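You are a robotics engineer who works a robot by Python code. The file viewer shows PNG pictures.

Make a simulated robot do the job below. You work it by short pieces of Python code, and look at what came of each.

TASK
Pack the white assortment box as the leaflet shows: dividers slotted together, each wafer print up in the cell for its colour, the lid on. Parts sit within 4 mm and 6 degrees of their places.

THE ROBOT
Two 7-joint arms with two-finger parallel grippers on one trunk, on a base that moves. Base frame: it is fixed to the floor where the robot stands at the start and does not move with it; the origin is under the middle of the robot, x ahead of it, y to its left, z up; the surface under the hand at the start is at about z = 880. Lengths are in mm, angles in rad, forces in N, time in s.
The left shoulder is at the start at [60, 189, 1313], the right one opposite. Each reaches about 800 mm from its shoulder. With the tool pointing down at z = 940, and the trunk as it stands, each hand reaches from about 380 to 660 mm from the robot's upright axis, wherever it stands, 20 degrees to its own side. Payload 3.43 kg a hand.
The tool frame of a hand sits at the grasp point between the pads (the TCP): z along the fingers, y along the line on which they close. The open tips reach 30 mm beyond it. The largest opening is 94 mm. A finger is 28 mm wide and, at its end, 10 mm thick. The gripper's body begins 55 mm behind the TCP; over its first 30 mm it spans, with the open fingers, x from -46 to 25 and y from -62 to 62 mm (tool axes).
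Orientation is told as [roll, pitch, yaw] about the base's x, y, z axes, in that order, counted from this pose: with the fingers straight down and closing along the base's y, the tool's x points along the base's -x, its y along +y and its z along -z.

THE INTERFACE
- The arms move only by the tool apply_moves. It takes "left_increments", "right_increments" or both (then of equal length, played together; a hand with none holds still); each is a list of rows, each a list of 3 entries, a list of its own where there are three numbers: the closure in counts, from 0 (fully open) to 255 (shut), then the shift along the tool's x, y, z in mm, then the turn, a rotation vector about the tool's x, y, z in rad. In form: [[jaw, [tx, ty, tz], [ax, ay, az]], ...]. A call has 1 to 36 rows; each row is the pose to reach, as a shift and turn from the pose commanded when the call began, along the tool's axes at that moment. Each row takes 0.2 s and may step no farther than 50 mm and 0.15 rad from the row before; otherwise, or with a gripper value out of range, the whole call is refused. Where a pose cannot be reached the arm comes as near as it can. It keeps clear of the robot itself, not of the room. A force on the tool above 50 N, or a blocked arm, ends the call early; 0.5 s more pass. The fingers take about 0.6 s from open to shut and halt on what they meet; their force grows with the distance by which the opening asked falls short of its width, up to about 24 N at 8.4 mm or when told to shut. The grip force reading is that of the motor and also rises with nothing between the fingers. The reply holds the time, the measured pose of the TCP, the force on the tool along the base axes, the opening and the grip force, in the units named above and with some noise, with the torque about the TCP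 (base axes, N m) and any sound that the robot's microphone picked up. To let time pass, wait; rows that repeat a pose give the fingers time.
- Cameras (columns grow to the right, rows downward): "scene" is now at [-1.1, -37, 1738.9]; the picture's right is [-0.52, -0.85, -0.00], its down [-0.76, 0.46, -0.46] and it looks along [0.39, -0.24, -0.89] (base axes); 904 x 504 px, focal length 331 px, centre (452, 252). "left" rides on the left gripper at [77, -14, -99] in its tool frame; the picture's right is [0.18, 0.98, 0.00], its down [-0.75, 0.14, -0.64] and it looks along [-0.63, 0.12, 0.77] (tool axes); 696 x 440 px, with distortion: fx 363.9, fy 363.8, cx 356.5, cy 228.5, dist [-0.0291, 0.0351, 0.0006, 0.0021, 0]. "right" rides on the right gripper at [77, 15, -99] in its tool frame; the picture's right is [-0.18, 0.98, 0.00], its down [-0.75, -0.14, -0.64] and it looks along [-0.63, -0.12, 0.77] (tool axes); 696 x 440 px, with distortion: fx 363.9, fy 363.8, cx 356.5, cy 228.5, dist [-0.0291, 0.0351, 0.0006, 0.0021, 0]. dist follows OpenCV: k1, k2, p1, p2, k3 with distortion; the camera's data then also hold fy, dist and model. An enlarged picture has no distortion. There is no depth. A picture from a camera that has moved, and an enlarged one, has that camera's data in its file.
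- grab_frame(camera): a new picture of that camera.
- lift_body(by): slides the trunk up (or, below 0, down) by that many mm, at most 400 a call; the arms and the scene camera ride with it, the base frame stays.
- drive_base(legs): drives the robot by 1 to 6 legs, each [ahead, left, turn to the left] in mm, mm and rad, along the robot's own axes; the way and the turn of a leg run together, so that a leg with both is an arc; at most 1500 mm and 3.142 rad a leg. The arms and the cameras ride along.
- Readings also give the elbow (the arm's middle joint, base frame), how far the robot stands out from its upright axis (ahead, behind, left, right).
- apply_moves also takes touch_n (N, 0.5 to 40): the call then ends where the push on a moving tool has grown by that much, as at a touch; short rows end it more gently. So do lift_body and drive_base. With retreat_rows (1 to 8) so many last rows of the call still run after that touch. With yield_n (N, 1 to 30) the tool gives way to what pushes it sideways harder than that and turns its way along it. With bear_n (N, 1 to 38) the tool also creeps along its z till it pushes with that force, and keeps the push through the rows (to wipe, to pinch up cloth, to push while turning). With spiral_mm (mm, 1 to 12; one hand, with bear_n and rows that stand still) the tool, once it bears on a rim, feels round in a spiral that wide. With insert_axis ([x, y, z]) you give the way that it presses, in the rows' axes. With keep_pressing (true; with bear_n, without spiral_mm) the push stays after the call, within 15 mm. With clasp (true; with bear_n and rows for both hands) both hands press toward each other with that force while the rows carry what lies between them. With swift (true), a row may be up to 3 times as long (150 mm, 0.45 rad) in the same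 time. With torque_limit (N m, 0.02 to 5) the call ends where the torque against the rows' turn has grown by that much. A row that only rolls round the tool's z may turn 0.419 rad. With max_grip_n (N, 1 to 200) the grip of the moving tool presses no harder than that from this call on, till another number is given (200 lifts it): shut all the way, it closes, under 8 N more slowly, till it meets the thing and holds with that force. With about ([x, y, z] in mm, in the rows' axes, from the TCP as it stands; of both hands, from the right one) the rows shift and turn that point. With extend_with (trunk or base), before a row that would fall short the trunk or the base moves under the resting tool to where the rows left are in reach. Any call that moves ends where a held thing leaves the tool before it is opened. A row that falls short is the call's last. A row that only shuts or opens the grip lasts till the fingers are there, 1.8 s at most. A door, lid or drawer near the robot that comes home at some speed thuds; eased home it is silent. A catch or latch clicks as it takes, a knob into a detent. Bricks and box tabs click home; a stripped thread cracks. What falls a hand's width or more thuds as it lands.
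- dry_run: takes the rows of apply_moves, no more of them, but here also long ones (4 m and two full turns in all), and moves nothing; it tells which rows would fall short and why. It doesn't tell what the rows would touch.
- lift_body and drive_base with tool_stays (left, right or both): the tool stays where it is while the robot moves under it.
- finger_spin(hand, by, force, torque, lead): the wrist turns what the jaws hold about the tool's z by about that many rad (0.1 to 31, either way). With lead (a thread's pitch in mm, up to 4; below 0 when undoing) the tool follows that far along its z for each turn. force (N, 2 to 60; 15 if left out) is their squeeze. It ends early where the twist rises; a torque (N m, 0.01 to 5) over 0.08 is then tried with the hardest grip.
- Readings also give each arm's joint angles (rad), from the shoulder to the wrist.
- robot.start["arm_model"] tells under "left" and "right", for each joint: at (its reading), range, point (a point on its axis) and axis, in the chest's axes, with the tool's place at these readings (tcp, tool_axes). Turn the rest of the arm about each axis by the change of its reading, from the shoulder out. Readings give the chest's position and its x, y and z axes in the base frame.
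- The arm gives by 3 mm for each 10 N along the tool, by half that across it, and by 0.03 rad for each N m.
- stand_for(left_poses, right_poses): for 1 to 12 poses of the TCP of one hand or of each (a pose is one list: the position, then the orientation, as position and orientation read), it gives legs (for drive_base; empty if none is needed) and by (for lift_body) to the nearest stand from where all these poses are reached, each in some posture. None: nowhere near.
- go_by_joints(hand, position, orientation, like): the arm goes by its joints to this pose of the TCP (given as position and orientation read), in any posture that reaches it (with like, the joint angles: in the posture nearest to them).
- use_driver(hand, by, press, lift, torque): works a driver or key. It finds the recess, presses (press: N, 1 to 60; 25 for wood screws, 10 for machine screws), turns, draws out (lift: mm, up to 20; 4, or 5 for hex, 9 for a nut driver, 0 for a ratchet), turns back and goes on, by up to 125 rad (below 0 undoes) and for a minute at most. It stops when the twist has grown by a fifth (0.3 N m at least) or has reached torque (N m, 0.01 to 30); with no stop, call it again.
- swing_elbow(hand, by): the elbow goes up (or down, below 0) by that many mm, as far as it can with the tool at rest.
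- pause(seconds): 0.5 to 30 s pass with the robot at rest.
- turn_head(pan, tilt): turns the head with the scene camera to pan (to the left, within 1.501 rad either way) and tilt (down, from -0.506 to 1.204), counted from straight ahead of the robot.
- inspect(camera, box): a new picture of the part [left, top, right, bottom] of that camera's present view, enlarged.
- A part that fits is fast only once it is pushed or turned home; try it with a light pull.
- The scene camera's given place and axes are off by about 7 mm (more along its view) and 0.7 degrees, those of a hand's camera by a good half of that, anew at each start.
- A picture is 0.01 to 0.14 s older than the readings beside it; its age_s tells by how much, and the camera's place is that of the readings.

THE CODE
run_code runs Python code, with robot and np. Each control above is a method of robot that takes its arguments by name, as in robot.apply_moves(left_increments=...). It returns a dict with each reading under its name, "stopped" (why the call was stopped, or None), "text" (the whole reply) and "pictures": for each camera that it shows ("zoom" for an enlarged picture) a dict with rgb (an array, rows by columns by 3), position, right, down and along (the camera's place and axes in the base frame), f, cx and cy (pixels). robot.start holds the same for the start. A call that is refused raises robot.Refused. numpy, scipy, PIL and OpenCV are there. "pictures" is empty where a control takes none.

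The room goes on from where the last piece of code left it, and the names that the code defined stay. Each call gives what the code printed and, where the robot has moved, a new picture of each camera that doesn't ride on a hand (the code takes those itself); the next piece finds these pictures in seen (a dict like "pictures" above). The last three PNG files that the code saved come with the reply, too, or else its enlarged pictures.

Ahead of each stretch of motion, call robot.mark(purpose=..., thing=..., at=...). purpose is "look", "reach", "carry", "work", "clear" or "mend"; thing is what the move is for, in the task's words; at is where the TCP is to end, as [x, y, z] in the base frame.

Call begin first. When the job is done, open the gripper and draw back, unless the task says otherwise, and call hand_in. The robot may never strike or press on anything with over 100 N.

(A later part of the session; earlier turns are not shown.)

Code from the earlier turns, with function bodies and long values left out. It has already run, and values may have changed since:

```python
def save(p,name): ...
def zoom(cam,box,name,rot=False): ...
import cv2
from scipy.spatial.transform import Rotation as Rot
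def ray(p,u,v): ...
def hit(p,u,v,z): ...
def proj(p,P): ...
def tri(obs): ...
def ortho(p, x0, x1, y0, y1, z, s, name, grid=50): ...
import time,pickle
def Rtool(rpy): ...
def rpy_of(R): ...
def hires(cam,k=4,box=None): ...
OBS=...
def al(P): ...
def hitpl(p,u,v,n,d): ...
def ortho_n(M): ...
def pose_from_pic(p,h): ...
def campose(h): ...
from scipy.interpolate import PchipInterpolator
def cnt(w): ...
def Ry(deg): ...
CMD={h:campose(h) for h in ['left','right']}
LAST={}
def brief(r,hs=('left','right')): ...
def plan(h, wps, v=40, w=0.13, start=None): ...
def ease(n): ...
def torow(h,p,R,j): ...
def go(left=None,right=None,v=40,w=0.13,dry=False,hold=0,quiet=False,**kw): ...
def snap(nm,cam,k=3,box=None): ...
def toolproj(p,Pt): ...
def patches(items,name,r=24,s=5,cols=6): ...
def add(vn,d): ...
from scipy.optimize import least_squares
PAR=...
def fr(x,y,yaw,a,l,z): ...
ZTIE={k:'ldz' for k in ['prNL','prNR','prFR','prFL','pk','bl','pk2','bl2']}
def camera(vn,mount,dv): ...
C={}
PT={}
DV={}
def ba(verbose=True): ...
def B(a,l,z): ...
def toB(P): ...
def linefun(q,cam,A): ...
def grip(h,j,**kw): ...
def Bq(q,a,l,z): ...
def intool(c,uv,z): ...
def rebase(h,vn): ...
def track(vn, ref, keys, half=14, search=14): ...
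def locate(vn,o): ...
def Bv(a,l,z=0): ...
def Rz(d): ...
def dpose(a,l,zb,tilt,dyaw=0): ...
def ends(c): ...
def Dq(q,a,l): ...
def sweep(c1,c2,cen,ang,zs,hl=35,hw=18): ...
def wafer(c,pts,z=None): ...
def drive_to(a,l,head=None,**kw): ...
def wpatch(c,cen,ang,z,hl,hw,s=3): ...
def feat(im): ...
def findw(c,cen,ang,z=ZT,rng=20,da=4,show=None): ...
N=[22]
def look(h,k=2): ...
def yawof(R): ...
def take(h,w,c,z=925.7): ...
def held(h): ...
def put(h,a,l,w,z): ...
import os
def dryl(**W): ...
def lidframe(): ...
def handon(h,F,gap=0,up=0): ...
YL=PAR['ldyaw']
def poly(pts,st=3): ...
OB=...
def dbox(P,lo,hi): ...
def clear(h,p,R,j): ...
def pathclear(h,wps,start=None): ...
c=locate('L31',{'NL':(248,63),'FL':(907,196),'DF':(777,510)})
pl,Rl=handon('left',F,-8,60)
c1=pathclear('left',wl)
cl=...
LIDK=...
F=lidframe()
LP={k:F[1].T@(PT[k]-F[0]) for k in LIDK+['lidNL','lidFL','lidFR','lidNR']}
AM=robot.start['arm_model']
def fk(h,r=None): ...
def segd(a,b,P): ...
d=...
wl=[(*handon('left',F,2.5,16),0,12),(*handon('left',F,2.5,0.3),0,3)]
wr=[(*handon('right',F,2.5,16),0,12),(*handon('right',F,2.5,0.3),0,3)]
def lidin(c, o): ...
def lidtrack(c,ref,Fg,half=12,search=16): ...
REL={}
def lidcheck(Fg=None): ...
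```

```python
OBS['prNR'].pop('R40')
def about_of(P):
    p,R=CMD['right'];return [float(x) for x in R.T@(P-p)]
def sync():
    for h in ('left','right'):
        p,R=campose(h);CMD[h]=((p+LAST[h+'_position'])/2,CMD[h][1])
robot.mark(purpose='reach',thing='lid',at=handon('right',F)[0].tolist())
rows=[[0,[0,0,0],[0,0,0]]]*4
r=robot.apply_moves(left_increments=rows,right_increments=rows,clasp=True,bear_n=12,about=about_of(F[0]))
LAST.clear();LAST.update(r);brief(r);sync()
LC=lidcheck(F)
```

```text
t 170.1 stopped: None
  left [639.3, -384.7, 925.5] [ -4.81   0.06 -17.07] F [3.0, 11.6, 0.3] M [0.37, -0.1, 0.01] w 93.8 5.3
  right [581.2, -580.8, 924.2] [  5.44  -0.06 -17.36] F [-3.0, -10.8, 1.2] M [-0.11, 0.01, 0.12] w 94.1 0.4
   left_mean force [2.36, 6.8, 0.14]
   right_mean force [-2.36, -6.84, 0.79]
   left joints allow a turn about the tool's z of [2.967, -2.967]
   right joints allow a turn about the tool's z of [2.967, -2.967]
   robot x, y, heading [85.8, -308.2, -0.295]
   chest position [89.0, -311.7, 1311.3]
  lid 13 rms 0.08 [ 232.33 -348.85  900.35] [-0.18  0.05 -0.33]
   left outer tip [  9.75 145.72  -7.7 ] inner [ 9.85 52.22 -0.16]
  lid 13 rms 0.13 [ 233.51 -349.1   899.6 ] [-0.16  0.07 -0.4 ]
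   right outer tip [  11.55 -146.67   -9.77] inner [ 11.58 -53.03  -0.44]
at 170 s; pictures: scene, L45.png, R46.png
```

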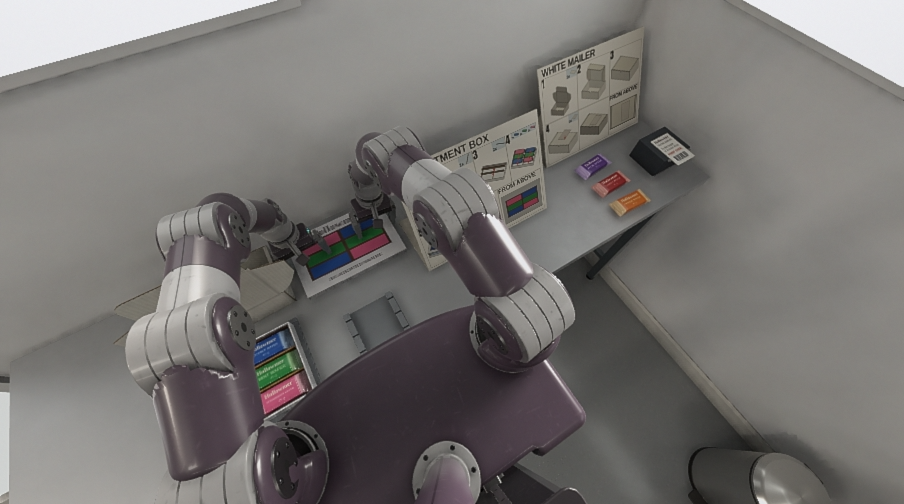

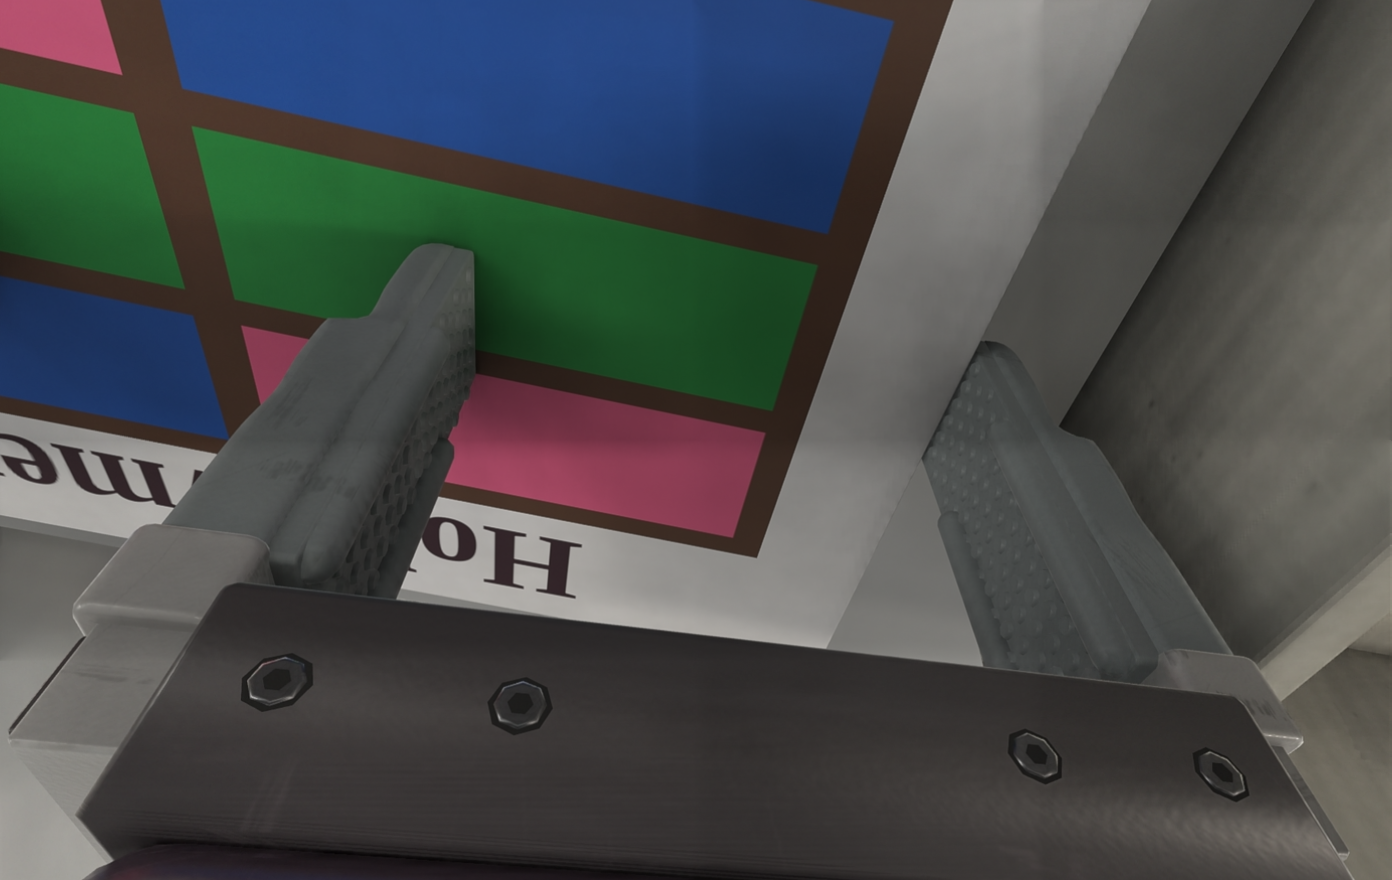

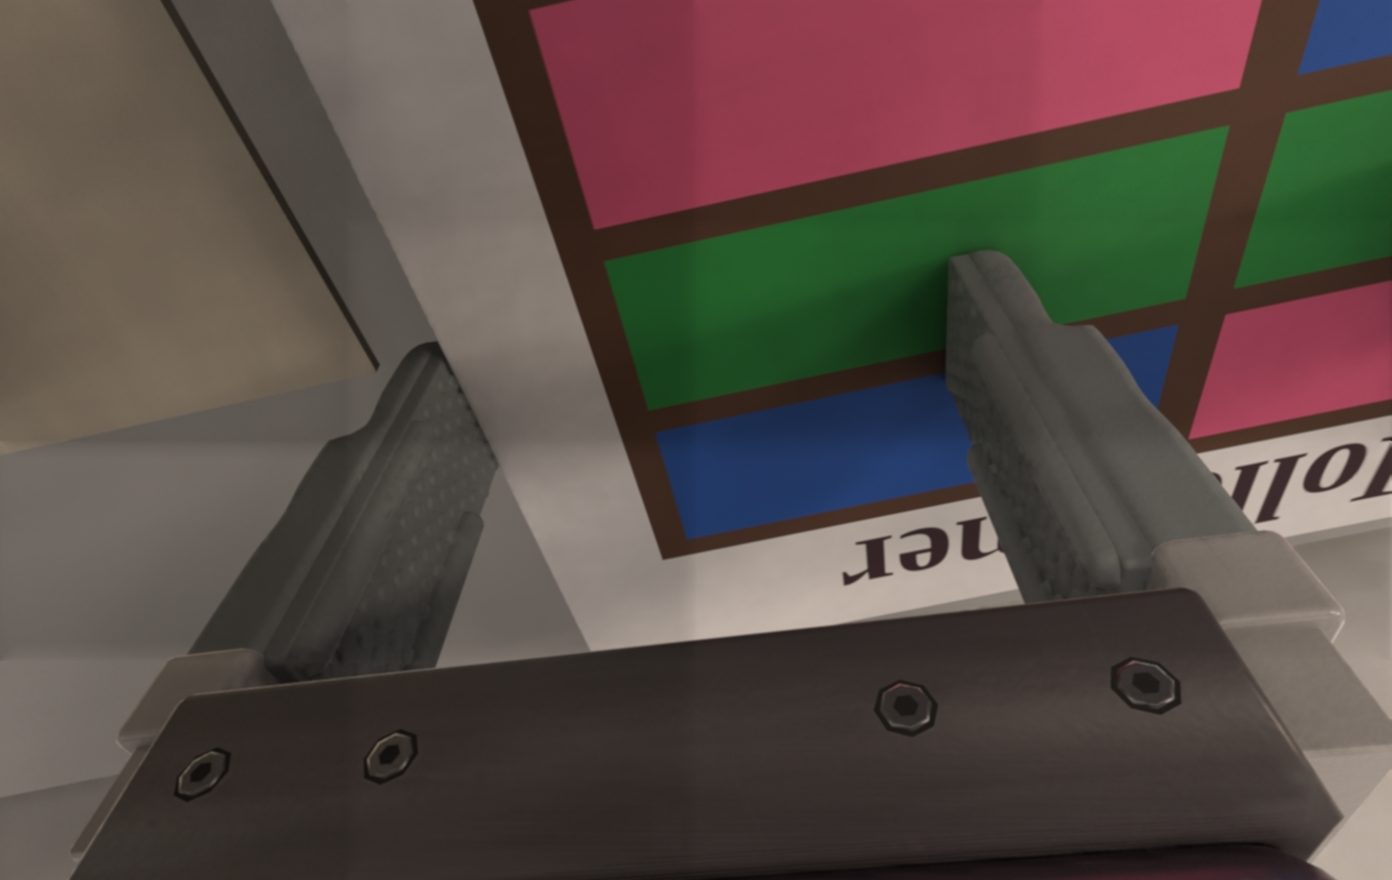

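```python
import heapq
def polyB(pts,st=6):
    o=[]
    for a,b in zip(pts,pts[1:]):
        a=np.array(a,float);b=np.array(b,float);o+=list(np.linspace(a,b,int(np.linalg.norm(a-b)/st)+2))
    return np.array(o)
OBB={'mailer':np.vstack([polyB([(152,-169,881),(153,-170,956),(154,-192,968),(154,-211,990),(154,-223,1016),(154,-223,1076),(156,-160,1102),(150,-155,1155),(148,-140,1171)]),polyB([(155,-169,956),(307,-169,956)],10),polyB([(155,-169,930),(307,-169,930)],10)]+[polyB([(152,-190 if 970<z<1090 else -160,z),(147,60,z)],15) for z in (930,1010,1060,1165)]),
 'leaflet':np.vstack([polyB([(45,-518,882),(195.5,-518,1144),(195.5,-640,1144)])]+[polyB([(45,l,882),(195.5,l,1144)],14) for l in (-535,-560,-600)])}
PA=np.vstack(list(OBB.values()));LABS=sum([[k]*len(v) for k,v in OBB.items()],[])
HB={}
for h,s in (('left',-1),('right',1)):
    HB[h]=np.array([[[-15,-65,-70],[15,65,13]],[[-14,-58,13],[14,58,30]],[[-27,-54,-110],[26,54,-55]],[[-55,-22,-125],[0,22,-55]],[[30,s*15-15,-140],[103,s*15+15,-88]]],float)
HP={h:(-REL[h][1].T@REL[h][0],REL[h][1].T) for h in REL}   # hand in lid frame
SH={'left':np.array([-247,-146.]),'right':np.array([-247,-524.])}
def aclear(a,l,z,psi,detail=False,sh=SH):
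    Rl=Rz(psi);o=np.array([a,l,z]);Q=(PA-o)@Rl;res={}
    res['lid']=np.linalg.norm(np.maximum(np.abs(Q-[0,0,-9])-[98.5,146.5,9.5],0),axis=1)
    for h in HP:
        p=o+Rl@HP[h][0];R=Rl@HP[h][1];T=(PA-p)@R
        res[h]=np.linalg.norm(np.maximum(np.maximum(HB[h][:,0,None]-T,T-HB[h][:,1,None]),0),axis=2).min(0)
        res[h+'w']=np.hypot(np.maximum(np.hypot(T[:,0],T[:,1])-37,0),np.maximum(np.maximum(-240-T[:,2],T[:,2]+110),0))
        wc=p+R@[0,0,-205];u=sh[h]-wc[:2];u=np.r_[u/np.linalg.norm(u)*0.6,0.8];t=np.clip((PA-wc)@u,0,200);res[h+'f']=np.linalg.norm(PA-wc-t[:,None]*u,axis=1)-36
    wall=361-(a+98.5*np.cos(np.radians(psi))+146.5*abs(np.sin(np.radians(psi))))
    if detail: return sorted([(round(float(v.min()),1),k,LABS[v.argmin()]) for k,v in res.items()]+[(round(wall,1),'lid','wall')])[:3]
    return min(wall,min(v.min() for v in res.values()))
As=np.arange(-7,242,8.);Ls=np.arange(-421,-230,6.);Ps=np.arange(-45,46,3.)
t=time.time();BEST={}
for z in (945,965):
    G=np.array([[[aclear(a,l,z,p) for p in Ps] for l in Ls] for a in As])
    s0=(30,12,15);best={s0:G[s0]};pq=[(-G[s0],0,s0)];prev={}
    for sign in (1,-1):
        best={s0:99};pq=[(-99,0,s0)];prev={};done=set()
        while pq:
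            c_,n_,s=heapq.heappop(pq)
            if s in done: continue
            done.add(s)
            if s[0]<=2 and s[1]>=len(Ls)-2: break
            for d in [(i,j,k) for i in(-1,0,1) for j in(-1,0,1) for k in(-1,0,1)]:
                q=(s[0]+d[0],s[1]+d[1],s[2]+d[2])
                if min(q)<0 or q[0]>=len(As) or q[1]>=len(Ls) or q[2]>=len(Ps) or q in done or Ps[q[2]]*sign<0: continue
                v=min(-c_,G[q])
                if v>best.get(q,-1e9): best[q]=v;prev[q]=s;heapq.heappush(pq,(-v,n_+np.linalg.norm(d),q))
        path=[s]
        while path[-1]!=s0: path.append(prev[path[-1]])
        BEST[z,sign]=[(As[i],Ls[j],Ps[k],round(G[i,j,k])) for i,j,k in path[::-1]];print(z,sign,round(-c_,1),np.array(BEST[z,sign][::3]).astype(int).tolist())
print(time.time()-t)
```

```text
945 1 0.0 [[233, -349, 0, 15], [217, -331, 0, 0], [193, -325, 0, 0], [169, -325, 0, 0], [145, -325, 0, 0], [121, -325, 0, 0], [97, -307, 0, 0], [73, -289, 0, 0], [49, -271, 0, 4], [25, -253, 0, 28]]
945 -1 2.4 [[233, -349, 0, 15], [233, -361, -6, 14], [209, -355, -15, 4], [209, -355, -24, 2], [185, -355, -33, 5], [161, -367, -39, 3], [137, -367, -39, 6], [113, -349, -39, 5], [89, -337, -42, 6], [65, -343, -45, 5], [41, -355, -45, 8], [17, -337, -45, 6], [9, -319, -45, 6], [9, -301, -45, 6], [9, -283, -45, 4], [1, -265, -45, 10], [1, -247, -45, 10]]
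965 1 0.0 [[233, -349, 0, 10], [217, -361, 3, 18], [193, -349, 3, 11], [169, -343, 0, 0], [145, -343, 0, 0], [121, -325, 0, 0], [97, -307, 0, 0], [73, -289, 0, 0], [49, -271, 0, 5], [25, -253, 0, 29]]
965 -1 2.4 [[233, -349, 0, 10], [233, -361, -6, 12], [217, -355, -15, 3], [209, -349, -24, 2], [185, -349, -33, 4], [161, -367, -36, 5], [137, -361, -36, 3], [113, -343, -36, 2], [89, -337, -39, 5], [65, -343, -45, 5], [41, -349, -45, 4], [17, -337, -45, 6], [9, -319, -45, 8], [9, -301, -45, 4], [9, -283, -45, 5], [9, -265, -45, 3], [1, -247, -45, 3]]
17.118813276290894
at 170 s; pictures: none, as the robot has not moved
```

```python
from scipy.optimize import minimize
COR=np.array([[sa*98.5,sl*146.5,z] for sa in(-1,1) for sl in(-1,1) for z in(0,-18.5)])
def Rx6(x): return Rot.from_euler('xyz',x[3:],degrees=True).as_matrix()
def aclear6(x,detail=False,sh=SH):
    Rl=Rx6(x);o=np.array(x[:3]);Q=(PA-o)@Rl;res={}
    res['lid']=np.linalg.norm(np.maximum(np.abs(Q-[0,0,-9])-[98.5,146.5,9.5],0),axis=1)
    for h in HP:
        p=o+Rl@HP[h][0];R=Rl@HP[h][1];T=(PA-p)@R
        res[h]=np.linalg.norm(np.maximum(np.maximum(HB[h][:,0,None]-T,T-HB[h][:,1,None]),0),axis=2).min(0)
        res[h+'w']=np.hypot(np.maximum(np.hypot(T[:,0],T[:,1])-37,0),np.maximum(np.maximum(-240-T[:,2],T[:,2]+110),0))
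        wc=p+R@[0,0,-205];u=sh[h]-wc[:2];u=np.r_[u/np.linalg.norm(u)*0.6,0.8];t=np.clip((PA-wc)@u,0,200);res[h+'f']=np.linalg.norm(PA-wc-t[:,None]*u,axis=1)-36
    wall=361-(o+COR@Rl.T)[:,0].max()
    if detail: return sorted([(round(float(v.min()),1),k,LABS[v.argmin()]) for k,v in res.items()]+[(round(float(wall),1),'lid','wall')])[:3]
    return min(wall,min(v.min() for v in res.values()))
W0=np.array([233,-349,900,0,0,0.])
init=np.array([[241,-352,925,0,0,0],[244,-384,962,2,0,0],[244,-386,1040,12,0,0],[244,-380,1078,17,0,0],[238,-345,1112,10,0,0],[200,-341,1135,2,0,0],[40,-341,1135,0,0,0]],float)
def samp(Wp,n=5): return np.vstack([np.linspace(a,b,n,endpoint=False) for a,b in zip(Wp,Wp[1:])]+[Wp[-1:]])
def mk(v):
    Wp=init.copy();Wp[:6]+=v.reshape(6,6)*[5,5,5,2,1.5,1.5];return np.vstack([W0,Wp])
def cost(v):
    c=np.array([aclear6(x) for x in samp(mk(v))[1:]]);return np.r_[np.maximum(21-c,0)**1.5,0.9*v]
t=time.time();s=least_squares(cost,np.zeros(36),diff_step=None,x_scale=1,max_nfev=40);WP=mk(s.x);print(time.time()-t);print(WP.round(1))
for x in samp(WP,3): print(x.round(0),aclear6(x,True))
```

```text
13.904746532440186
[[ 233.  -349.   900.     0.     0.     0. ]
 [ 240.9 -358.7  926.5    1.7    0.3   -0.4]
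 [ 242.1 -378.9  962.6   -1.     0.1    0.1]
 [ 245.4 -384.5 1047.7    4.7    0.7    1.5]
 [ 248.6 -370.7 1086.1   18.7    0.3    0.3]
 [ 238.1 -342.9 1111.    10.7   -0.3   -0.4]
 [ 204.7 -336.  1148.3    3.4   -0.3    1.4]
 [  40.  -341.  1135.     0.     0.     0. ]]
[ 233. -349.  900.    0.    0.    0.] [(10.9, 'left', 'mailer'), (16.3, 'rightf', 'leaflet'), (28.4, 'rightw', 'leaflet')]
[ 236. -352.  909.    1.    0.   -0.] [(15.5, 'left', 'mailer'), (16.6, 'rightf', 'leaflet'), (26.5, 'lid', 'wall')]
[ 238. -355.  918.    1.    0.   -0.] [(18.2, 'rightf', 'leaflet'), (19.8, 'left', 'mailer'), (23.5, 'lid', 'wall')]
[ 241. -359.  926.    2.    0.   -0.] [(20.5, 'lid', 'wall'), (20.9, 'rightf', 'leaflet'), (24.0, 'left', 'mailer')]
[ 241. -365.  939.    1.    0.   -0.] [(20.6, 'lid', 'wall'), (26.6, 'rightw', 'leaflet'), (27.6, 'rightf', 'leaflet')]
[ 242. -372.  951.   -0.    0.   -0.] [(20.6, 'lid', 'wall'), (26.2, 'rightw', 'leaflet'), (29.6, 'right', 'leaflet')]
[ 242. -379.  963.   -1.    0.    0.] [(20.1, 'lid', 'wall'), (25.1, 'right', 'leaflet'), (25.8, 'rightw', 'leaflet')]
[ 243. -381.  991.    1.    0.    1.] [(17.8, 'lid', 'wall'), (18.4, 'right', 'leaflet'), (20.4, 'lid', 'mailer')]
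[ 244. -383. 1019.    3.    0.    1.] [(14.4, 'lid', 'mailer'), (14.8, 'right', 'leaflet'), (15.6, 'lid', 'wall')]
[ 245. -384. 1048.    5.    1.    2.] [(13.4, 'lid', 'leaflet'), (13.4, 'lid', 'wall'), (13.7, 'right', 'leaflet')]
[ 246. -380. 1060.    9.    1.    1.] [(11.2, 'lid', 'mailer'), (12.9, 'right', 'leaflet'), (13.5, 'lid', 'wall')]
[ 248. -375. 1073.   14.    0.    1.] [(13.1, 'lid', 'leaflet'), (13.1, 'right', 'leaflet'), (13.5, 'lid', 'wall')]
[ 249. -371. 1086.   19.    0.    0.] [(13.5, 'lid', 'wall'), (13.8, 'right', 'leaflet'), (15.0, 'lid', 'leaflet')]
[ 245. -361. 1094.   16.    0.    0.] [(15.7, 'lid', 'leaflet'), (17.4, 'lid', 'wall'), (32.9, 'right', 'leaflet')]
[ 242. -352. 1103.   13.   -0.   -0.] [(20.5, 'lid', 'wall'), (23.6, 'lid', 'leaflet'), (30.7, 'right', 'leaflet')]
[ 238. -343. 1111.   11.   -0.   -0.] [(23.5, 'lid', 'wall'), (28.2, 'right', 'leaflet'), (29.8, 'lid', 'mailer')]
[ 227. -341. 1123.    8.   -0.    0.] [(28.4, 'right', 'leaflet'), (32.1, 'lid', 'leaflet'), (34.9, 'lid', 'wall')]
[ 216. -338. 1136.    6.   -0.    1.] [(21.3, 'right', 'leaflet'), (33.5, 'lid', 'leaflet'), (44.6, 'lid', 'wall')]
[ 205. -336. 1148.    3.   -0.    1.] [(18.2, 'right', 'leaflet'), (32.0, 'lid', 'mailer'), (45.0, 'left', 'mailer')]
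[ 150. -338. 1144.    2.   -0.    1.] [(12.7, 'left', 'mailer'), (20.0, 'right', 'leaflet'), (33.2, 'lid', 'mailer')]
[  95. -339. 1139.    1.   -0.    0.] [(32.5, 'lid', 'mailer'), (36.3, 'left', 'mailer'), (58.8, 'right', 'leaflet')]
[  40. -341. 1135.    0.    0.    0.] [(31.4, 'lid', 'mailer'), (86.4, 'left', 'mailer'), (104.5, 'right', 'leaflet')]
at 170 s; pictures: none, as the robot has not moved
```

```python
RB=Rz(PAR['byaw'])
def X2F(x): return B(*x[:3]),RB@Rx6(x)
def F2X(Fn): return np.r_[toB(Fn[0]),Rot.from_matrix(RB.T@Fn[1]).as_euler('xyz',degrees=True)]
LX=(F2X(LC['left'][1])+F2X(LC['right'][1]))/2;LX[3:5]=0;print(LX)
def lidgo(wps,v=12,dry=False,bear=12,hold=0,check=True,**kw):
    global LX
    X=np.vstack([LX]+[np.array(w[:6],float) for w in wps]);T=[0]
    for a,b,w in zip(X,X[1:],wps): T.append(T[-1]+max((np.linalg.norm(a[:3]-b[:3])+2.0*np.linalg.norm(a[3:]-b[3:]))/(w[6] if len(w)>6 else v),.5))
    f=PchipInterpolator(T,X);n=int(np.ceil(T[-1]+(1.4 if T[-1]>2.6 else 0)));xs=f(ease(n)*T[-1]);xs=np.vstack([xs]+[xs[-1:]]*hold)
    if check: print('rows',n,'clearance',min(aclear6(x,True)[0] for x in f(np.linspace(0.03,1,80)*T[-1])))
    F0=X2F(LX);args={};fin={}
    for h in ('left','right'):
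        p,R=CMD[h];rp,rR=F0[1].T@(p-F0[0]),F0[1].T@R;ps=[(Fn[0]+Fn[1]@rp,Fn[1]@rR) for Fn in map(X2F,xs)];args[h+'_increments']=[torow(h,*q,0) for q in ps];fin[h]=ps[-1]
    if dry:
        d=robot.dry_run(**args);print(d['text']);return d
    if bear: kw.update(clasp=True,bear_n=bear)
    r=robot.apply_moves(**args,**kw);LAST.clear();LAST.update(r);brief(r)
    if not r['stopped']: CMD.update(fin);LX=xs[-1].copy()
    return r
P1=[(241,-358,926,0,0,0,7),(243,-380,965,0,0,0,12)]
P2=[(246,-384,1045,6,0,1,13),(248,-373,1082,17,0,0.3,11),(238,-344,1112,10,0,0,11),(200,-343,1138,2,0,0,13),(40,-343,1138,0,0,0,18)]
d=lidgo([p[:6]+(20,) for p in P1+P2],dry=True)
if 'every' in d['text']:
    robot.mark(purpose='carry',thing='lid',at=B(10,-103,944).tolist())
    r=lidgo(P1);LC=lidcheck()
    os.remove('L%d.png'%(N[0]-1));os.remove('R%d.png'%N[0]);zoom('scene',[220,130,460,320],'s.png')
```

```text
[ 232.91863474 -348.97744924  899.97400167    0.            0.
   -0.36973895]
rows 27 clearance (7.2, 'right', 'leaflet')
left hand would fall short: row 11, 12, 13, 14 (row 11: joint 6 at its end (1 is at the shoulder); short by 15.0 mm and 0.07 rad; another posture of the arm reaches the last pose; with extend_with the robot looks for a place from which the rows are in reach)
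at 170 s; pictures: scene
```

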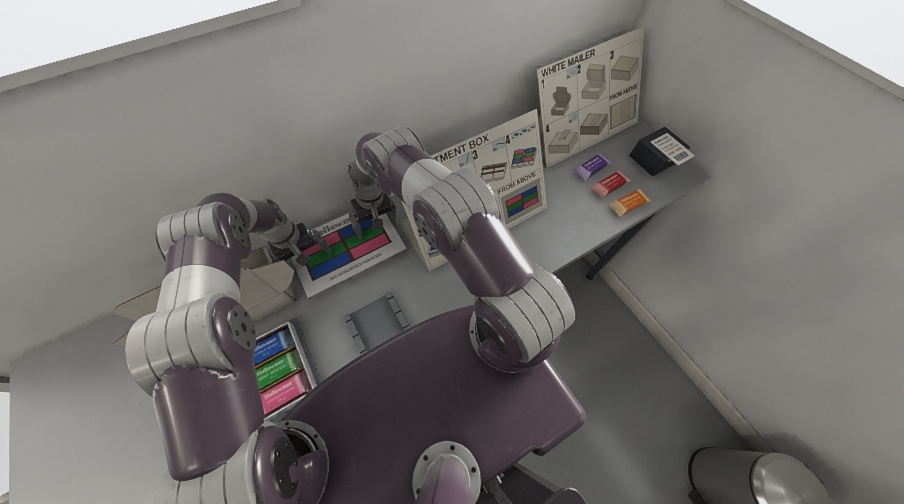

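```python
print(LAST['trunk travel left (down, up)'])
UP=90
P1=[(241,-358,924,1,0,0,7),(245,-382,952,3.5,0.3,1,11)]
P2=[(246,-381,1057,8.5,0.5,1,9),(248,-372,1084,18,0.3,0.3,10),(238,-343,1112,10.5,0,0,11),(203,-341,1144,3,0,0,13),(60,-343,1140,0,0,0,18)]
def clr(x0,wps):
    X=np.vstack([x0]+[np.array(w[:6],float) for w in wps]);T=[0]
    for a,b,w in zip(X,X[1:],wps): T.append(T[-1]+max((np.linalg.norm(a[:3]-b[:3])+2.0*np.linalg.norm(a[3:]-b[3:]))/w[6],.5))
    xs=PchipInterpolator(T,X)(np.linspace(0.03,1,100)*T[-1]);cs=[aclear6(x,True)[0] for x in xs];i=min(range(100),key=lambda i:cs[i]);print(cs[i],xs[i].round())
x1=np.array(P1[-1][:6],float);x2=x1+[0,0,UP,0,0,0]
clr(LX,P1);clr(x1,[tuple(x2)+(10,)]);clr(x2,P2)
d=lidgo(P1+[(p[0],p[1],p[2]-UP)+p[3:6]+(16,) for p in P2],dry=True,check=False)
```

```text
[-887.0, 103.0]
(8.4, 'right', 'leaflet') [ 245. -382.  952.    4.    0.    1.]
(8.4, 'right', 'leaflet') [ 245. -382.  956.    4.    0.    1.]
(8.2, 'right', 'leaflet') [ 247. -377. 1073.   15.    0.    1.]
every row is in reach
at 170 s; pictures: scene
```

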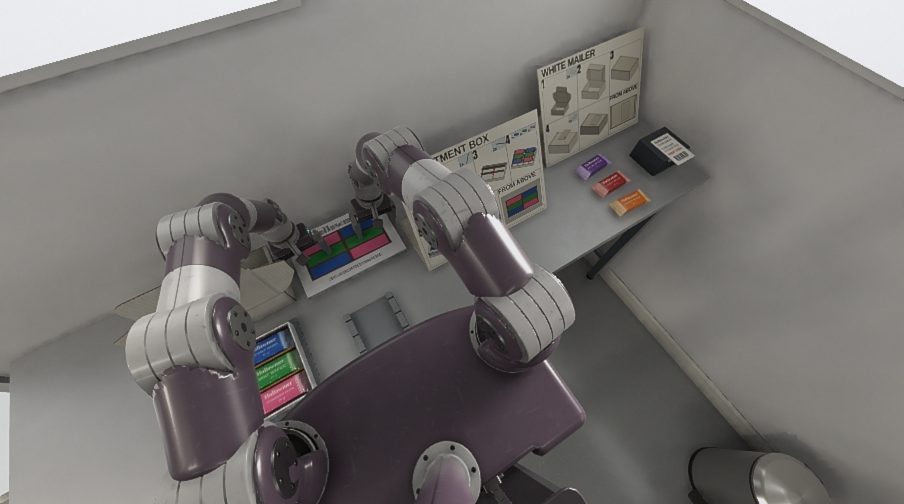

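```python
P1=[(241,-358,924,0.7,0,0,7),(245,-381.5,952,2,0.3,0.7,11)]
P2=[(246,-381,1058,7.5,0.5,0.8,9),(248,-369,1084,17,0.3,0,10),(238,-343,1112,10.5,0,0,11),(203,-341,1144,3,0,0,13),(60,-343,1140,0,0,0,18)]
x1=np.array(P1[-1][:6],float);x2=x1+[0,0,UP,0,0,0]
clr(LX,P1);clr(x1,[tuple(x2)+(10,)]);clr(x2,P2)
robot.mark(purpose='carry',thing='lid',at=B(10,-103,944).tolist())
r=lidgo(P1);LC=lidcheck()
os.remove('L%d.png'%(N[0]-1));os.remove('R%d.png'%N[0]);zoom('scene',[220,130,460,320],'s.png');print(LAST['trunk travel left (down, up)'])
```

```text
(11.1, 'left', 'mailer') [ 233. -349.  901.    0.    0.   -0.]
(11.9, 'lid', 'leaflet') [ 245. -382. 1042.    2.    0.    1.]
(9.8, 'lid', 'mailer') [ 247. -379. 1066.   11.    0.    1.]
rows 10 clearance (11.1, 'left', 'mailer')
t 172.6 stopped: None
  left [641.0, -419.1, 980.0] [ -2.92   0.4  -16.33] F [2.9, 9.7, -0.7] M [0.28, -0.06, 0.02] w 93.8 4.8
  right [587.8, -616.5, 972.6] [  7.22   0.29 -16.21] F [-4.0, -9.7, -0.3] M [-0.11, 0.0, 0.03] w 94.1 0.2
   left joints allow a turn about the tool's z of [3.142, -2.793]
   right joints allow a turn about the tool's z of [3.142, -2.793]
   robot x, y, heading [85.8, -308.2, -0.295]
   chest position [89.3, -312.0, 1311.3]
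  lid 13 rms 0.11 [ 245.72 -380.92  951.55] [1.65 0.38 0.75]
   left outer tip [  9.71 145.74  -7.43] inner [ 9.33 52.24  0.03]
  lid 13 rms 0.16 [ 246.66 -381.47  951.04] [1.63 0.41 0.72]
   right outer tip [  11.57 -146.65   -9.52] inner [ 11.69 -53.    -0.41]
[-887.0, 103.0]
at 173 s; pictures: scene, s.png
```

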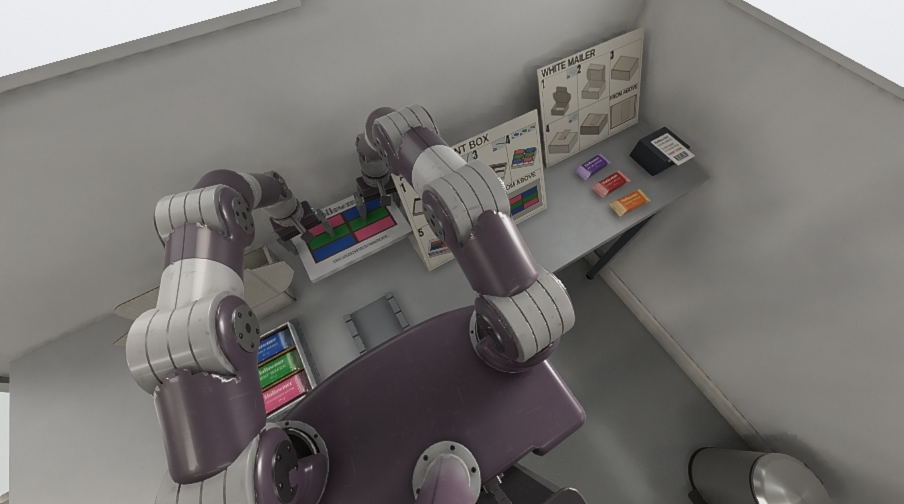

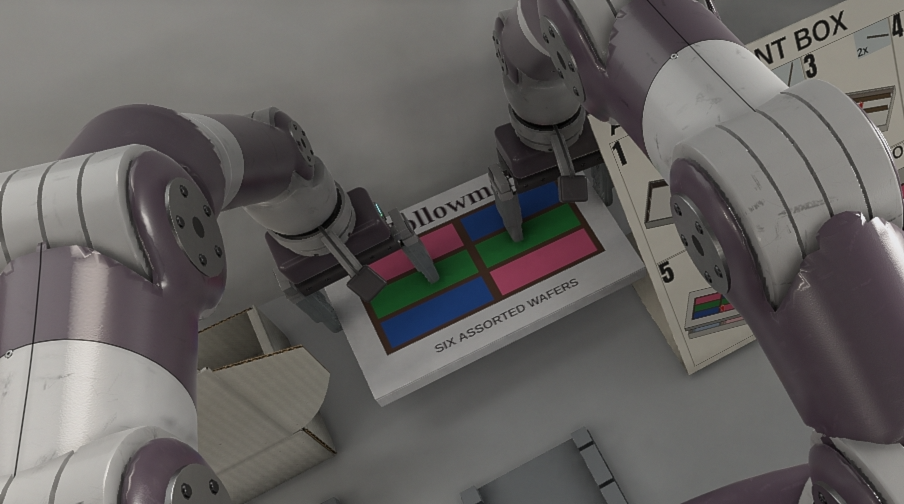

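```python
def lcheck():
    global LC
    LC=lidcheck();os.remove('L%d.png'%(N[0]-1));os.remove('R%d.png'%N[0]);m=(F2X(LC['left'][1])+F2X(LC['right'][1]))/2;print('lid measured',m.round(2),'planned',LX.round(2));return m
r=robot.lift_body(by=UP);LAST.clear();LAST.update(r);brief(r);assert not r['stopped']
for h in CMD: CMD[h]=(CMD[h][0]+[0,0,UP],CMD[h][1])
LX[2]+=UP;m=lcheck()
zoom('scene',[220,130,460,320],'s.png')
assert abs(m-LX)[:3].max()<3.5 and abs(m-LX)[3:].max()<1.2
P2=[(246,-382,1058,8,0.5,0.8,9),(247.5,-370,1084,17.5,0.3,0,10),(238,-343,1112,10.5,0,0,11),(203,-341,1144,3,0,0,13),(60,-343,1140,0,0,0,18)]
d=lidgo(P2,dry=True);assert 'every' in d['text']
r=lidgo(P2,bear=13);m=lcheck()
```

```text
t 174.4 stopped: None
  left [641.5, -420.2, 1069.4] [ -2.92   0.4  -16.33] F [2.7, 11.0, -0.4] M [0.3, -0.12, 0.0] w 93.8 5.3
  right [585.5, -616.8, 1062.3] [  7.1    0.23 -16.33] F [-3.5, -10.2, 0.8] M [-0.14, 0.04, 0.0] w 94.1 0.2
   robot x, y, heading [85.8, -308.2, -0.295]
   chest position [90.2, -311.9, 1402.9]
  lid 13 rms 0.09 [ 246.29 -381.19 1041.16] [1.57 0.41 0.73]
   left outer tip [  9.72 145.73  -7.42] inner [ 9.38 52.22 -0.08]
  lid 13 rms 0.15 [ 246.15 -381.99 1040.65] [1.55 0.39 0.64]
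   right outer tip [  11.56 -146.65   -9.48] inner [ 11.75 -52.98  -0.41]
lid measured [ 246.22 -381.59 1040.91    1.56    0.4     0.68] planned [ 245.  -381.5 1042.     2.     0.3    0.7]
rows 28 clearance (9.9, 'right', 'leaflet')
every row is in reach
rows 28 clearance (9.9, 'right', 'leaflet')
t 180.5 stopped: None
  left [476.7, -330.6, 1165.0] [ -4.64   0.06 -16.84] F [3.8, 11.4, -1.3] M [0.35, -0.07, 0.02] w 93.8 5.0
  right [419.0, -525.1, 1164.3] [  5.5   0.  -16.9] F [-3.6, -11.2, -0.5] M [-0.38, 0.07, 0.02] w 94.1 0.0
   left joints allow a turn about the tool's z of [2.967, -3.142]
   right joints allow a turn about the tool's z of [3.142, -2.967]
   robot x, y, heading [85.8, -308.2, -0.295]
   chest position [89.0, -310.0, 1402.4]
  lid 13 rms 0.11 [  61.09 -343.04 1138.49] [-0.    0.22 -0.  ]
   left outer tip [  9.73 145.72  -7.  ] inner [ 9.74 52.22  0.53]
  lid 13 rms 0.15 [  61.03 -343.18 1137.96] [ 0.09  0.32 -0.12]
   right outer tip [  11.45 -146.63   -8.13] inner [ 11.37 -52.93   0.62]
lid measured [  61.06 -343.11 1138.23    0.04    0.27   -0.06] planned [  60. -343. 1140.   -0.    0.    0.]
at 180 s; pictures: scene, s.png
```

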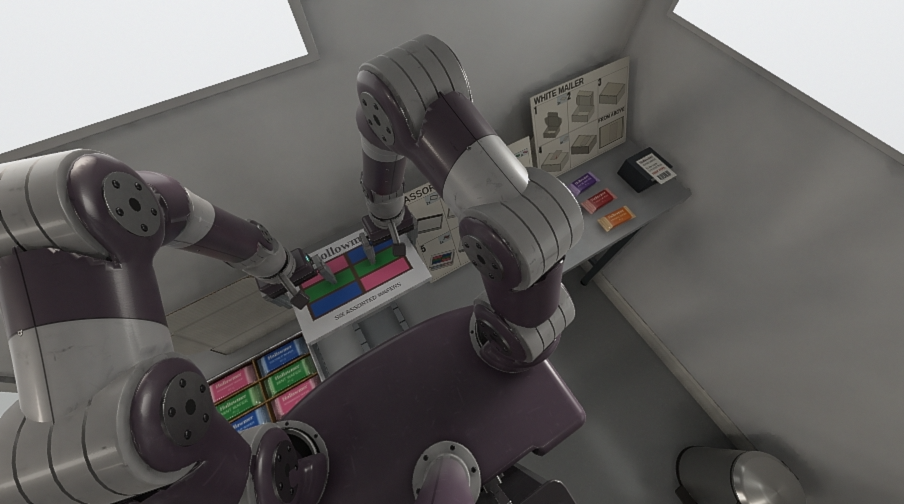

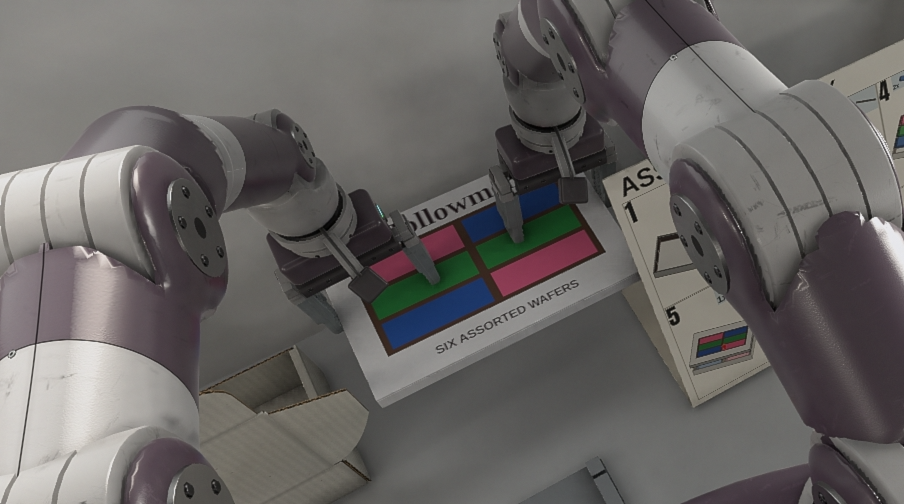

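```python
old={h:campose(h) for h in CMD};h0=LAST['robot x, y, heading'][2]
r=robot.drive_base(legs=[[-70,35,0],[-40,305,0]]);LAST.clear();LAST.update(r);brief(r);assert not r['stopped']
dh=r['robot x, y, heading'][2]-h0
for h in CMD: CMD[h]=(CMD[h][0],Rz(np.degrees(dh))@CMD[h][1])
sync();m=lcheck();LX=m.copy()
P3=[(0,0,975,0,0,0,22),(0,0,944,0,0,0,8)]
d=lidgo(P3,dry=True)
```

```text
t 194.8 stopped: None
  left [471.1, 30.9, 1165.4] [ -4.64   0.06 -16.84] F [3.1, 12.0, 0.2] M [0.39, -0.13, 0.03] w 93.8 5.2
  right [413.1, -164.3, 1164.2] [  4.93   0.11 -16.84] F [-4.0, -13.1, 0.7] M [-0.41, 0.1, 0.01] w 94.1 0.5
   robot x, y, heading [81.2, 51.6, -0.301]
   chest position [83.0, 49.7, 1403.2]
  lid 13 rms 0.12 [ -48.76    0.61 1139.38] [-0.13  0.2   0.03]
   left outer tip [  9.72 145.71  -7.06] inner [ 9.67 52.2   0.29]
  lid 13 rms 0.14 [ -49.48   -0.21 1137.83] [-0.11  0.33 -0.03]
   right outer tip [  11.47 -146.63   -8.19] inner [ 11.47 -52.91   0.22]
lid measured [ -49.12    0.2  1138.6    -0.12    0.26   -0.  ] planned [  60. -343. 1140.   -0.    0.    0.]
rows 14 clearance (48.5, 'lid', 'mailer')
every row is in reach
at 195 s; pictures: scene, 1002_zoom.png, 1003_zoom.png, 1004_zoom.png
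```

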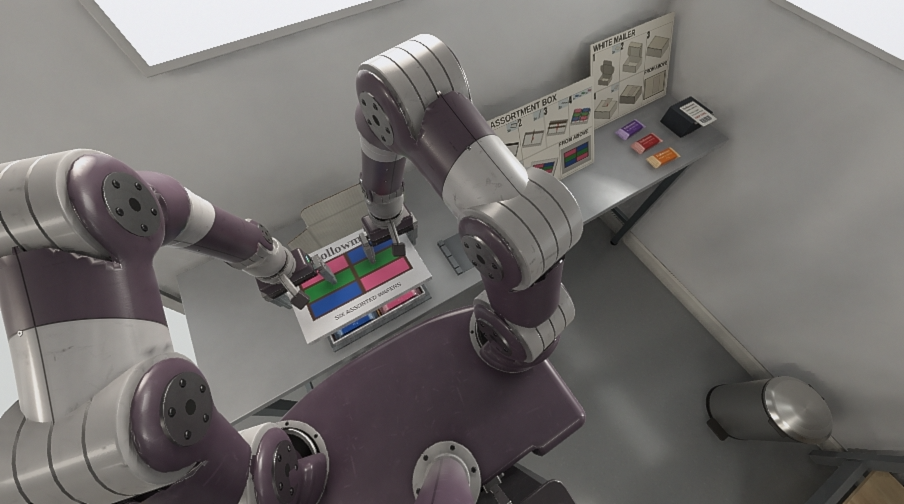

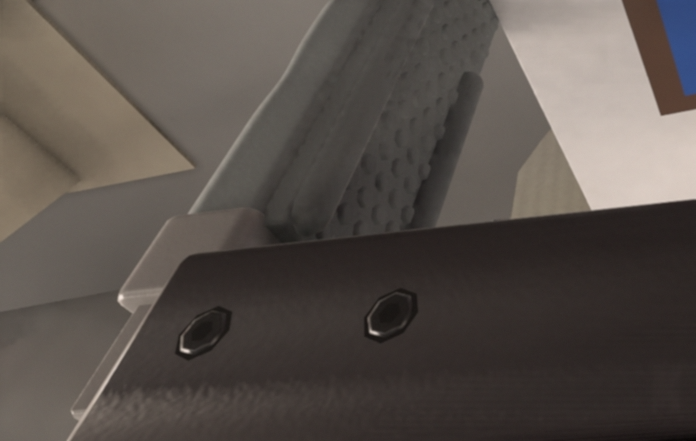

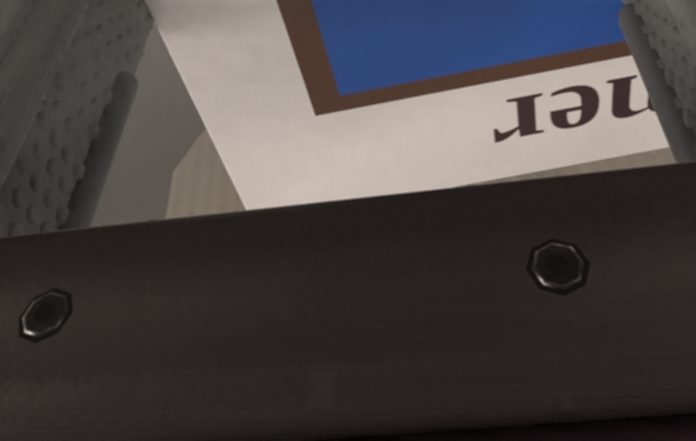

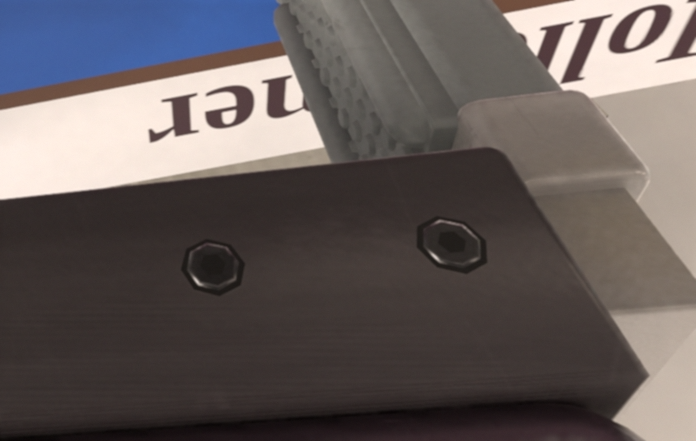

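```python
r=lidgo([(0,0,972,0,0,0,18),(0,0,941,0,0,0,6)],bear=13,hold=1);m=lcheck()
snap('S60','scene',6,[300,250,460,370]);
```

```text
rows 17 clearance (48.5, 'lid', 'mailer')
t 198.7 stopped: None
  left [516.3, 16.9, 969.1] [ -4.93  -0.17 -16.67] F [3.7, 12.3, 0.1] M [0.38, -0.09, 0.0] w 93.8 4.9
  right [460.2, -177.6, 966.0] [  5.21   0.   -16.9 ] F [-4.1, -11.6, -0.4] M [-0.43, 0.09, 0.0] w 94.1 0.1
   left joints allow a turn about the tool's z of [2.967, -3.84]
   right joints allow a turn about the tool's z of [4.014, -2.967]
   robot x, y, heading [81.2, 51.5, -0.301]
   chest position [83.5, 49.5, 1403.2]
  lid 13 rms 0.14 [ -1.41   0.12 942.22] [ 0.08 -0.11  0.11]
   left outer tip [  9.75 145.68  -7.07] inner [ 9.77 52.23  1.11]
  lid 13 rms 0.14 [ -0.8    0.33 940.77] [0.17 0.   0.01]
   right outer tip [  11.47 -146.62   -8.19] inner [ 11.46 -52.88   0.03]
lid measured [ -1.11   0.22 941.5    0.13  -0.06   0.06] planned [  0.   0. 941.   0.   0.   0.]
at 199 s; pictures: scene, S60.png
```

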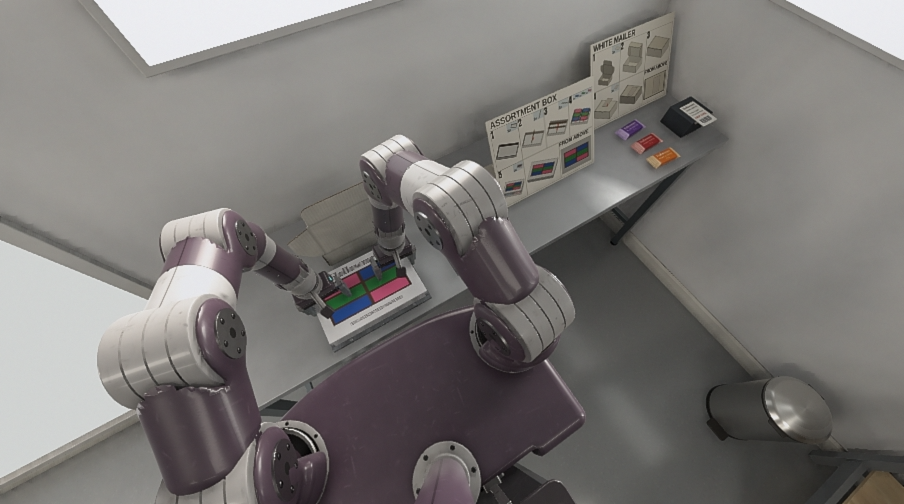

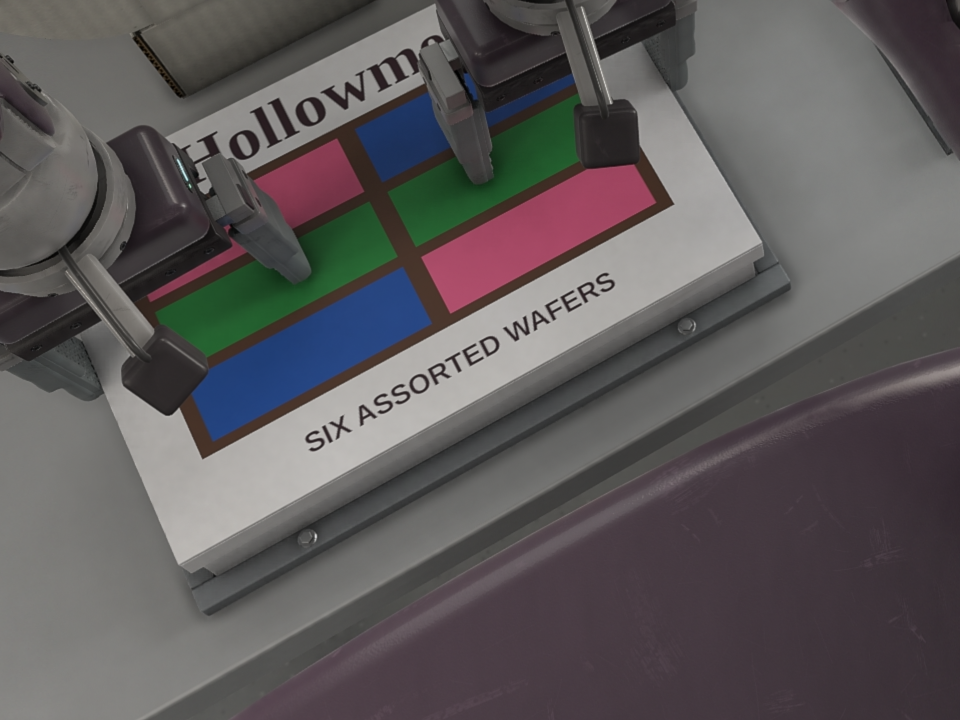

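```python
c=locate('S60',{'BL':(307,537),'BR':(686,325),'mNLb':(181,97)})
e=np.array([toB(hit(c,*uv,941.5))-LP[k] for k,uv in {'prNL':(203,459),'prNR':(675,205),'lidNL':(178,566),'lidNR':(763,243),'pk':(450,314),'bl':(432,323)}.items()]);print(e.round(2))
e=e.mean(0)[:2];off=(e+m[:2])/2;print(off)
assert abs(off).max()<2.2
da,dl=-0.7*off;dz=-0.5
robot.mark(purpose='work',thing='lid',at=B(10,-103,944).tolist())
r=lidgo([(da+1.5,dl+1.5,939.5+dz,-1.1,1.6,0,2),(da+1.2,dl+1.2,936.8+dz,-1.1,1.6,0,1.5),(da-0.6,dl-0.6,936.2+dz,-1.1,1.6,0,1.2),(da-0.5,dl-0.5,933+dz,-0.3,0.4,0,1.6),(da,dl,929+dz,0,0,0,1.6)],bear=13,hold=1,check=False);m=lcheck()
zoom('scene',[300,250,460,370],'s.png');
```

```text
S60 3 feat rms 0.69 d [ 0.09 -0.02 -0.21] [-0.    0.04 -0.02]
[[ -2.08  -0.18 941.48]
 [ -2.82  -0.14 941.47]
 [ -1.47  -0.18 941.5 ]
 [ -1.7   -0.4  941.5 ]
 [ -2.29   0.29 941.49]
 [ -1.95  -0.17 941.46]]
[-1.57923642  0.04766455]
t 202.4 stopped: None
  left [517.7, 17.4, 954.6] [ -4.58   0.   -16.67] F [3.9, 11.8, 0.0] M [0.39, -0.05, -0.05] w 93.8 5.4
  right [459.2, -177.1, 954.0] [  5.21   0.   -16.9 ] F [-3.3, -12.4, 0.2] M [-0.43, 0.09, 0.07] w 94.1 0.1
   left joints allow a turn about the tool's z of [2.967, -3.84]
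   right joints allow a turn about the tool's z of [4.014, -2.967]
   robot x, y, heading [81.2, 51.5, -0.301]
   chest position [84.1, 51.7, 1403.9]
  lid 13 rms 0.11 [ -0.63   0.88 929.15] [-0.07 -0.1   0.14]
   left outer tip [  9.73 145.72  -7.12] inner [ 9.86 52.21  0.28]
  lid 13 rms 0.14 [ -1.09   1.71 928.04] [-0.01 -0.03  0.02]
   right outer tip [  11.49 -146.62   -8.2 ] inner [ 11.62 -52.91   0.39]
lid measured [ -0.86   1.29 928.59  -0.04  -0.06   0.08] planned [  1.11  -0.03 928.5   -0.     0.     0.  ]
at 202 s; pictures: scene, s.png
```

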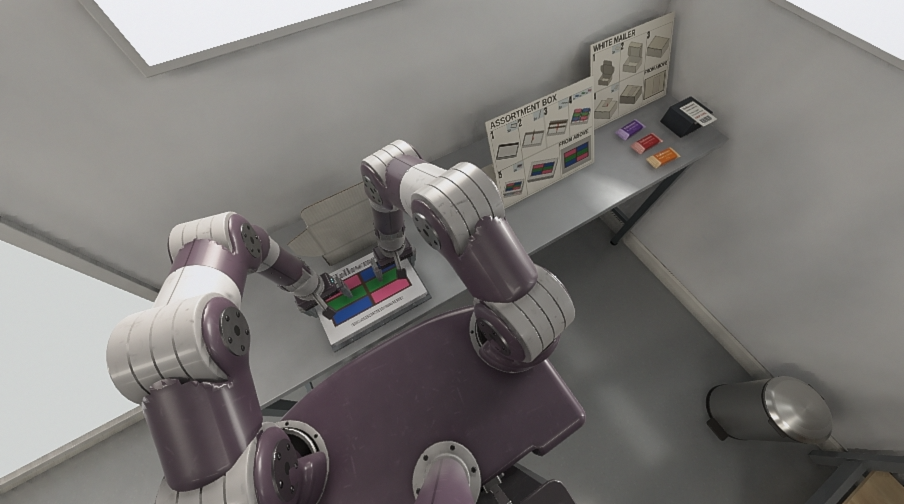

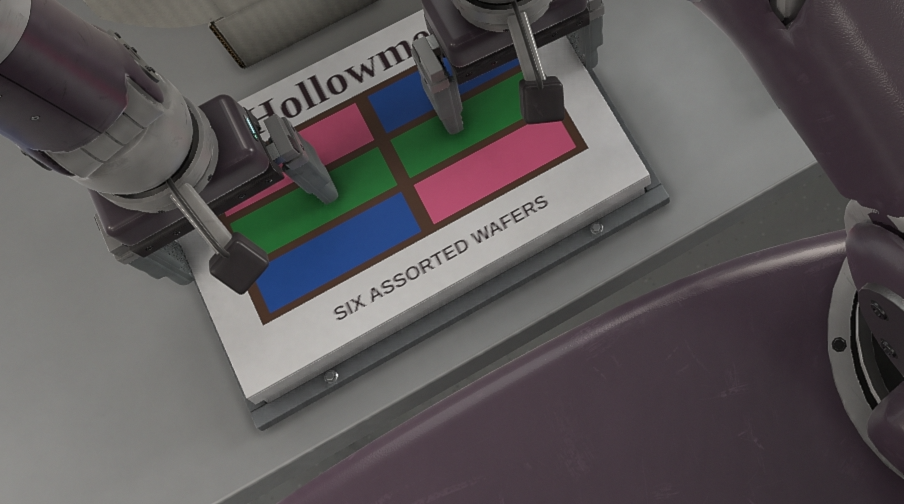

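```python
r=lidgo([(da+0.3,dl-0.6,920,0,0,0,2.5),(da+0.3,dl-0.6,915.5,0,0,0,1.2)],bear=10,hold=2,check=False);print(r['text'][-400:]);m=lcheck()
zoom('scene',[300,250,460,370],'s.png');
```

```text
t 204.8 stopped: None
  left [517.3, 16.6, 944.7] [ -4.58  -0.11 -16.79] F [2.1, 10.2, 5.9] M [0.42, -0.07, -0.03] w 93.6 4.3
  right [460.2, -180.2, 943.2] [  5.33  -0.11 -16.9 ] F [-2.7, -10.3, 8.4] M [-0.34, 0.11, 0.01] w 94.1 0.0
   left_mean force [1.91, 10.52, 6.23]
   right_mean force [-3.04, -10.04, 7.98]
   left joints allow a turn about the tool's z of [2.967, -3.84]
   right joints allow a turn about the tool's z of [4.014, -2.967]
   robot x, y, heading [81.2, 51.5, -0.301]
   chest position [81.6, 51.4, 1403.6]
low a turn about the tool's z of: [2.967, -3.84]
right joints allow a turn about the tool's z of: [4.014, -2.967]
trunk travel left (down, up): [-975.0, 15.0]
robot x, y, heading: [81.2, 51.5, -0.301]
stands out: [477.0, 262.0, 267.0, 264.0]
chest position: [81.6, 51.4, 1403.6]
chest axes: [[0.9569, -0.2904, -0.001], [0.2904, 0.9569, 0.0001], [0.0009, -0.0004, 1.0]]
head pan, tilt: [-0.548, 1.094]
  lid 13 rms 0.11 [  0.02   0.25 919.25] [-0.04  0.02  0.09]
   left outer tip [  9.78 145.79  -8.01] inner [ 9.8  52.48 -0.58]
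  lid 13 rms 0.14 [  0.4   -0.92 918.55] [-0.02  0.12  0.02]
   right outer tip [  11.42 -146.67   -9.1 ] inner [ 11.56 -52.97  -0.44]
lid measured [  0.21  -0.33 918.9   -0.03   0.07   0.06] planned [  1.41  -0.63 915.5    0.     0.     0.  ]
at 205 s; pictures: scene, s.png
```

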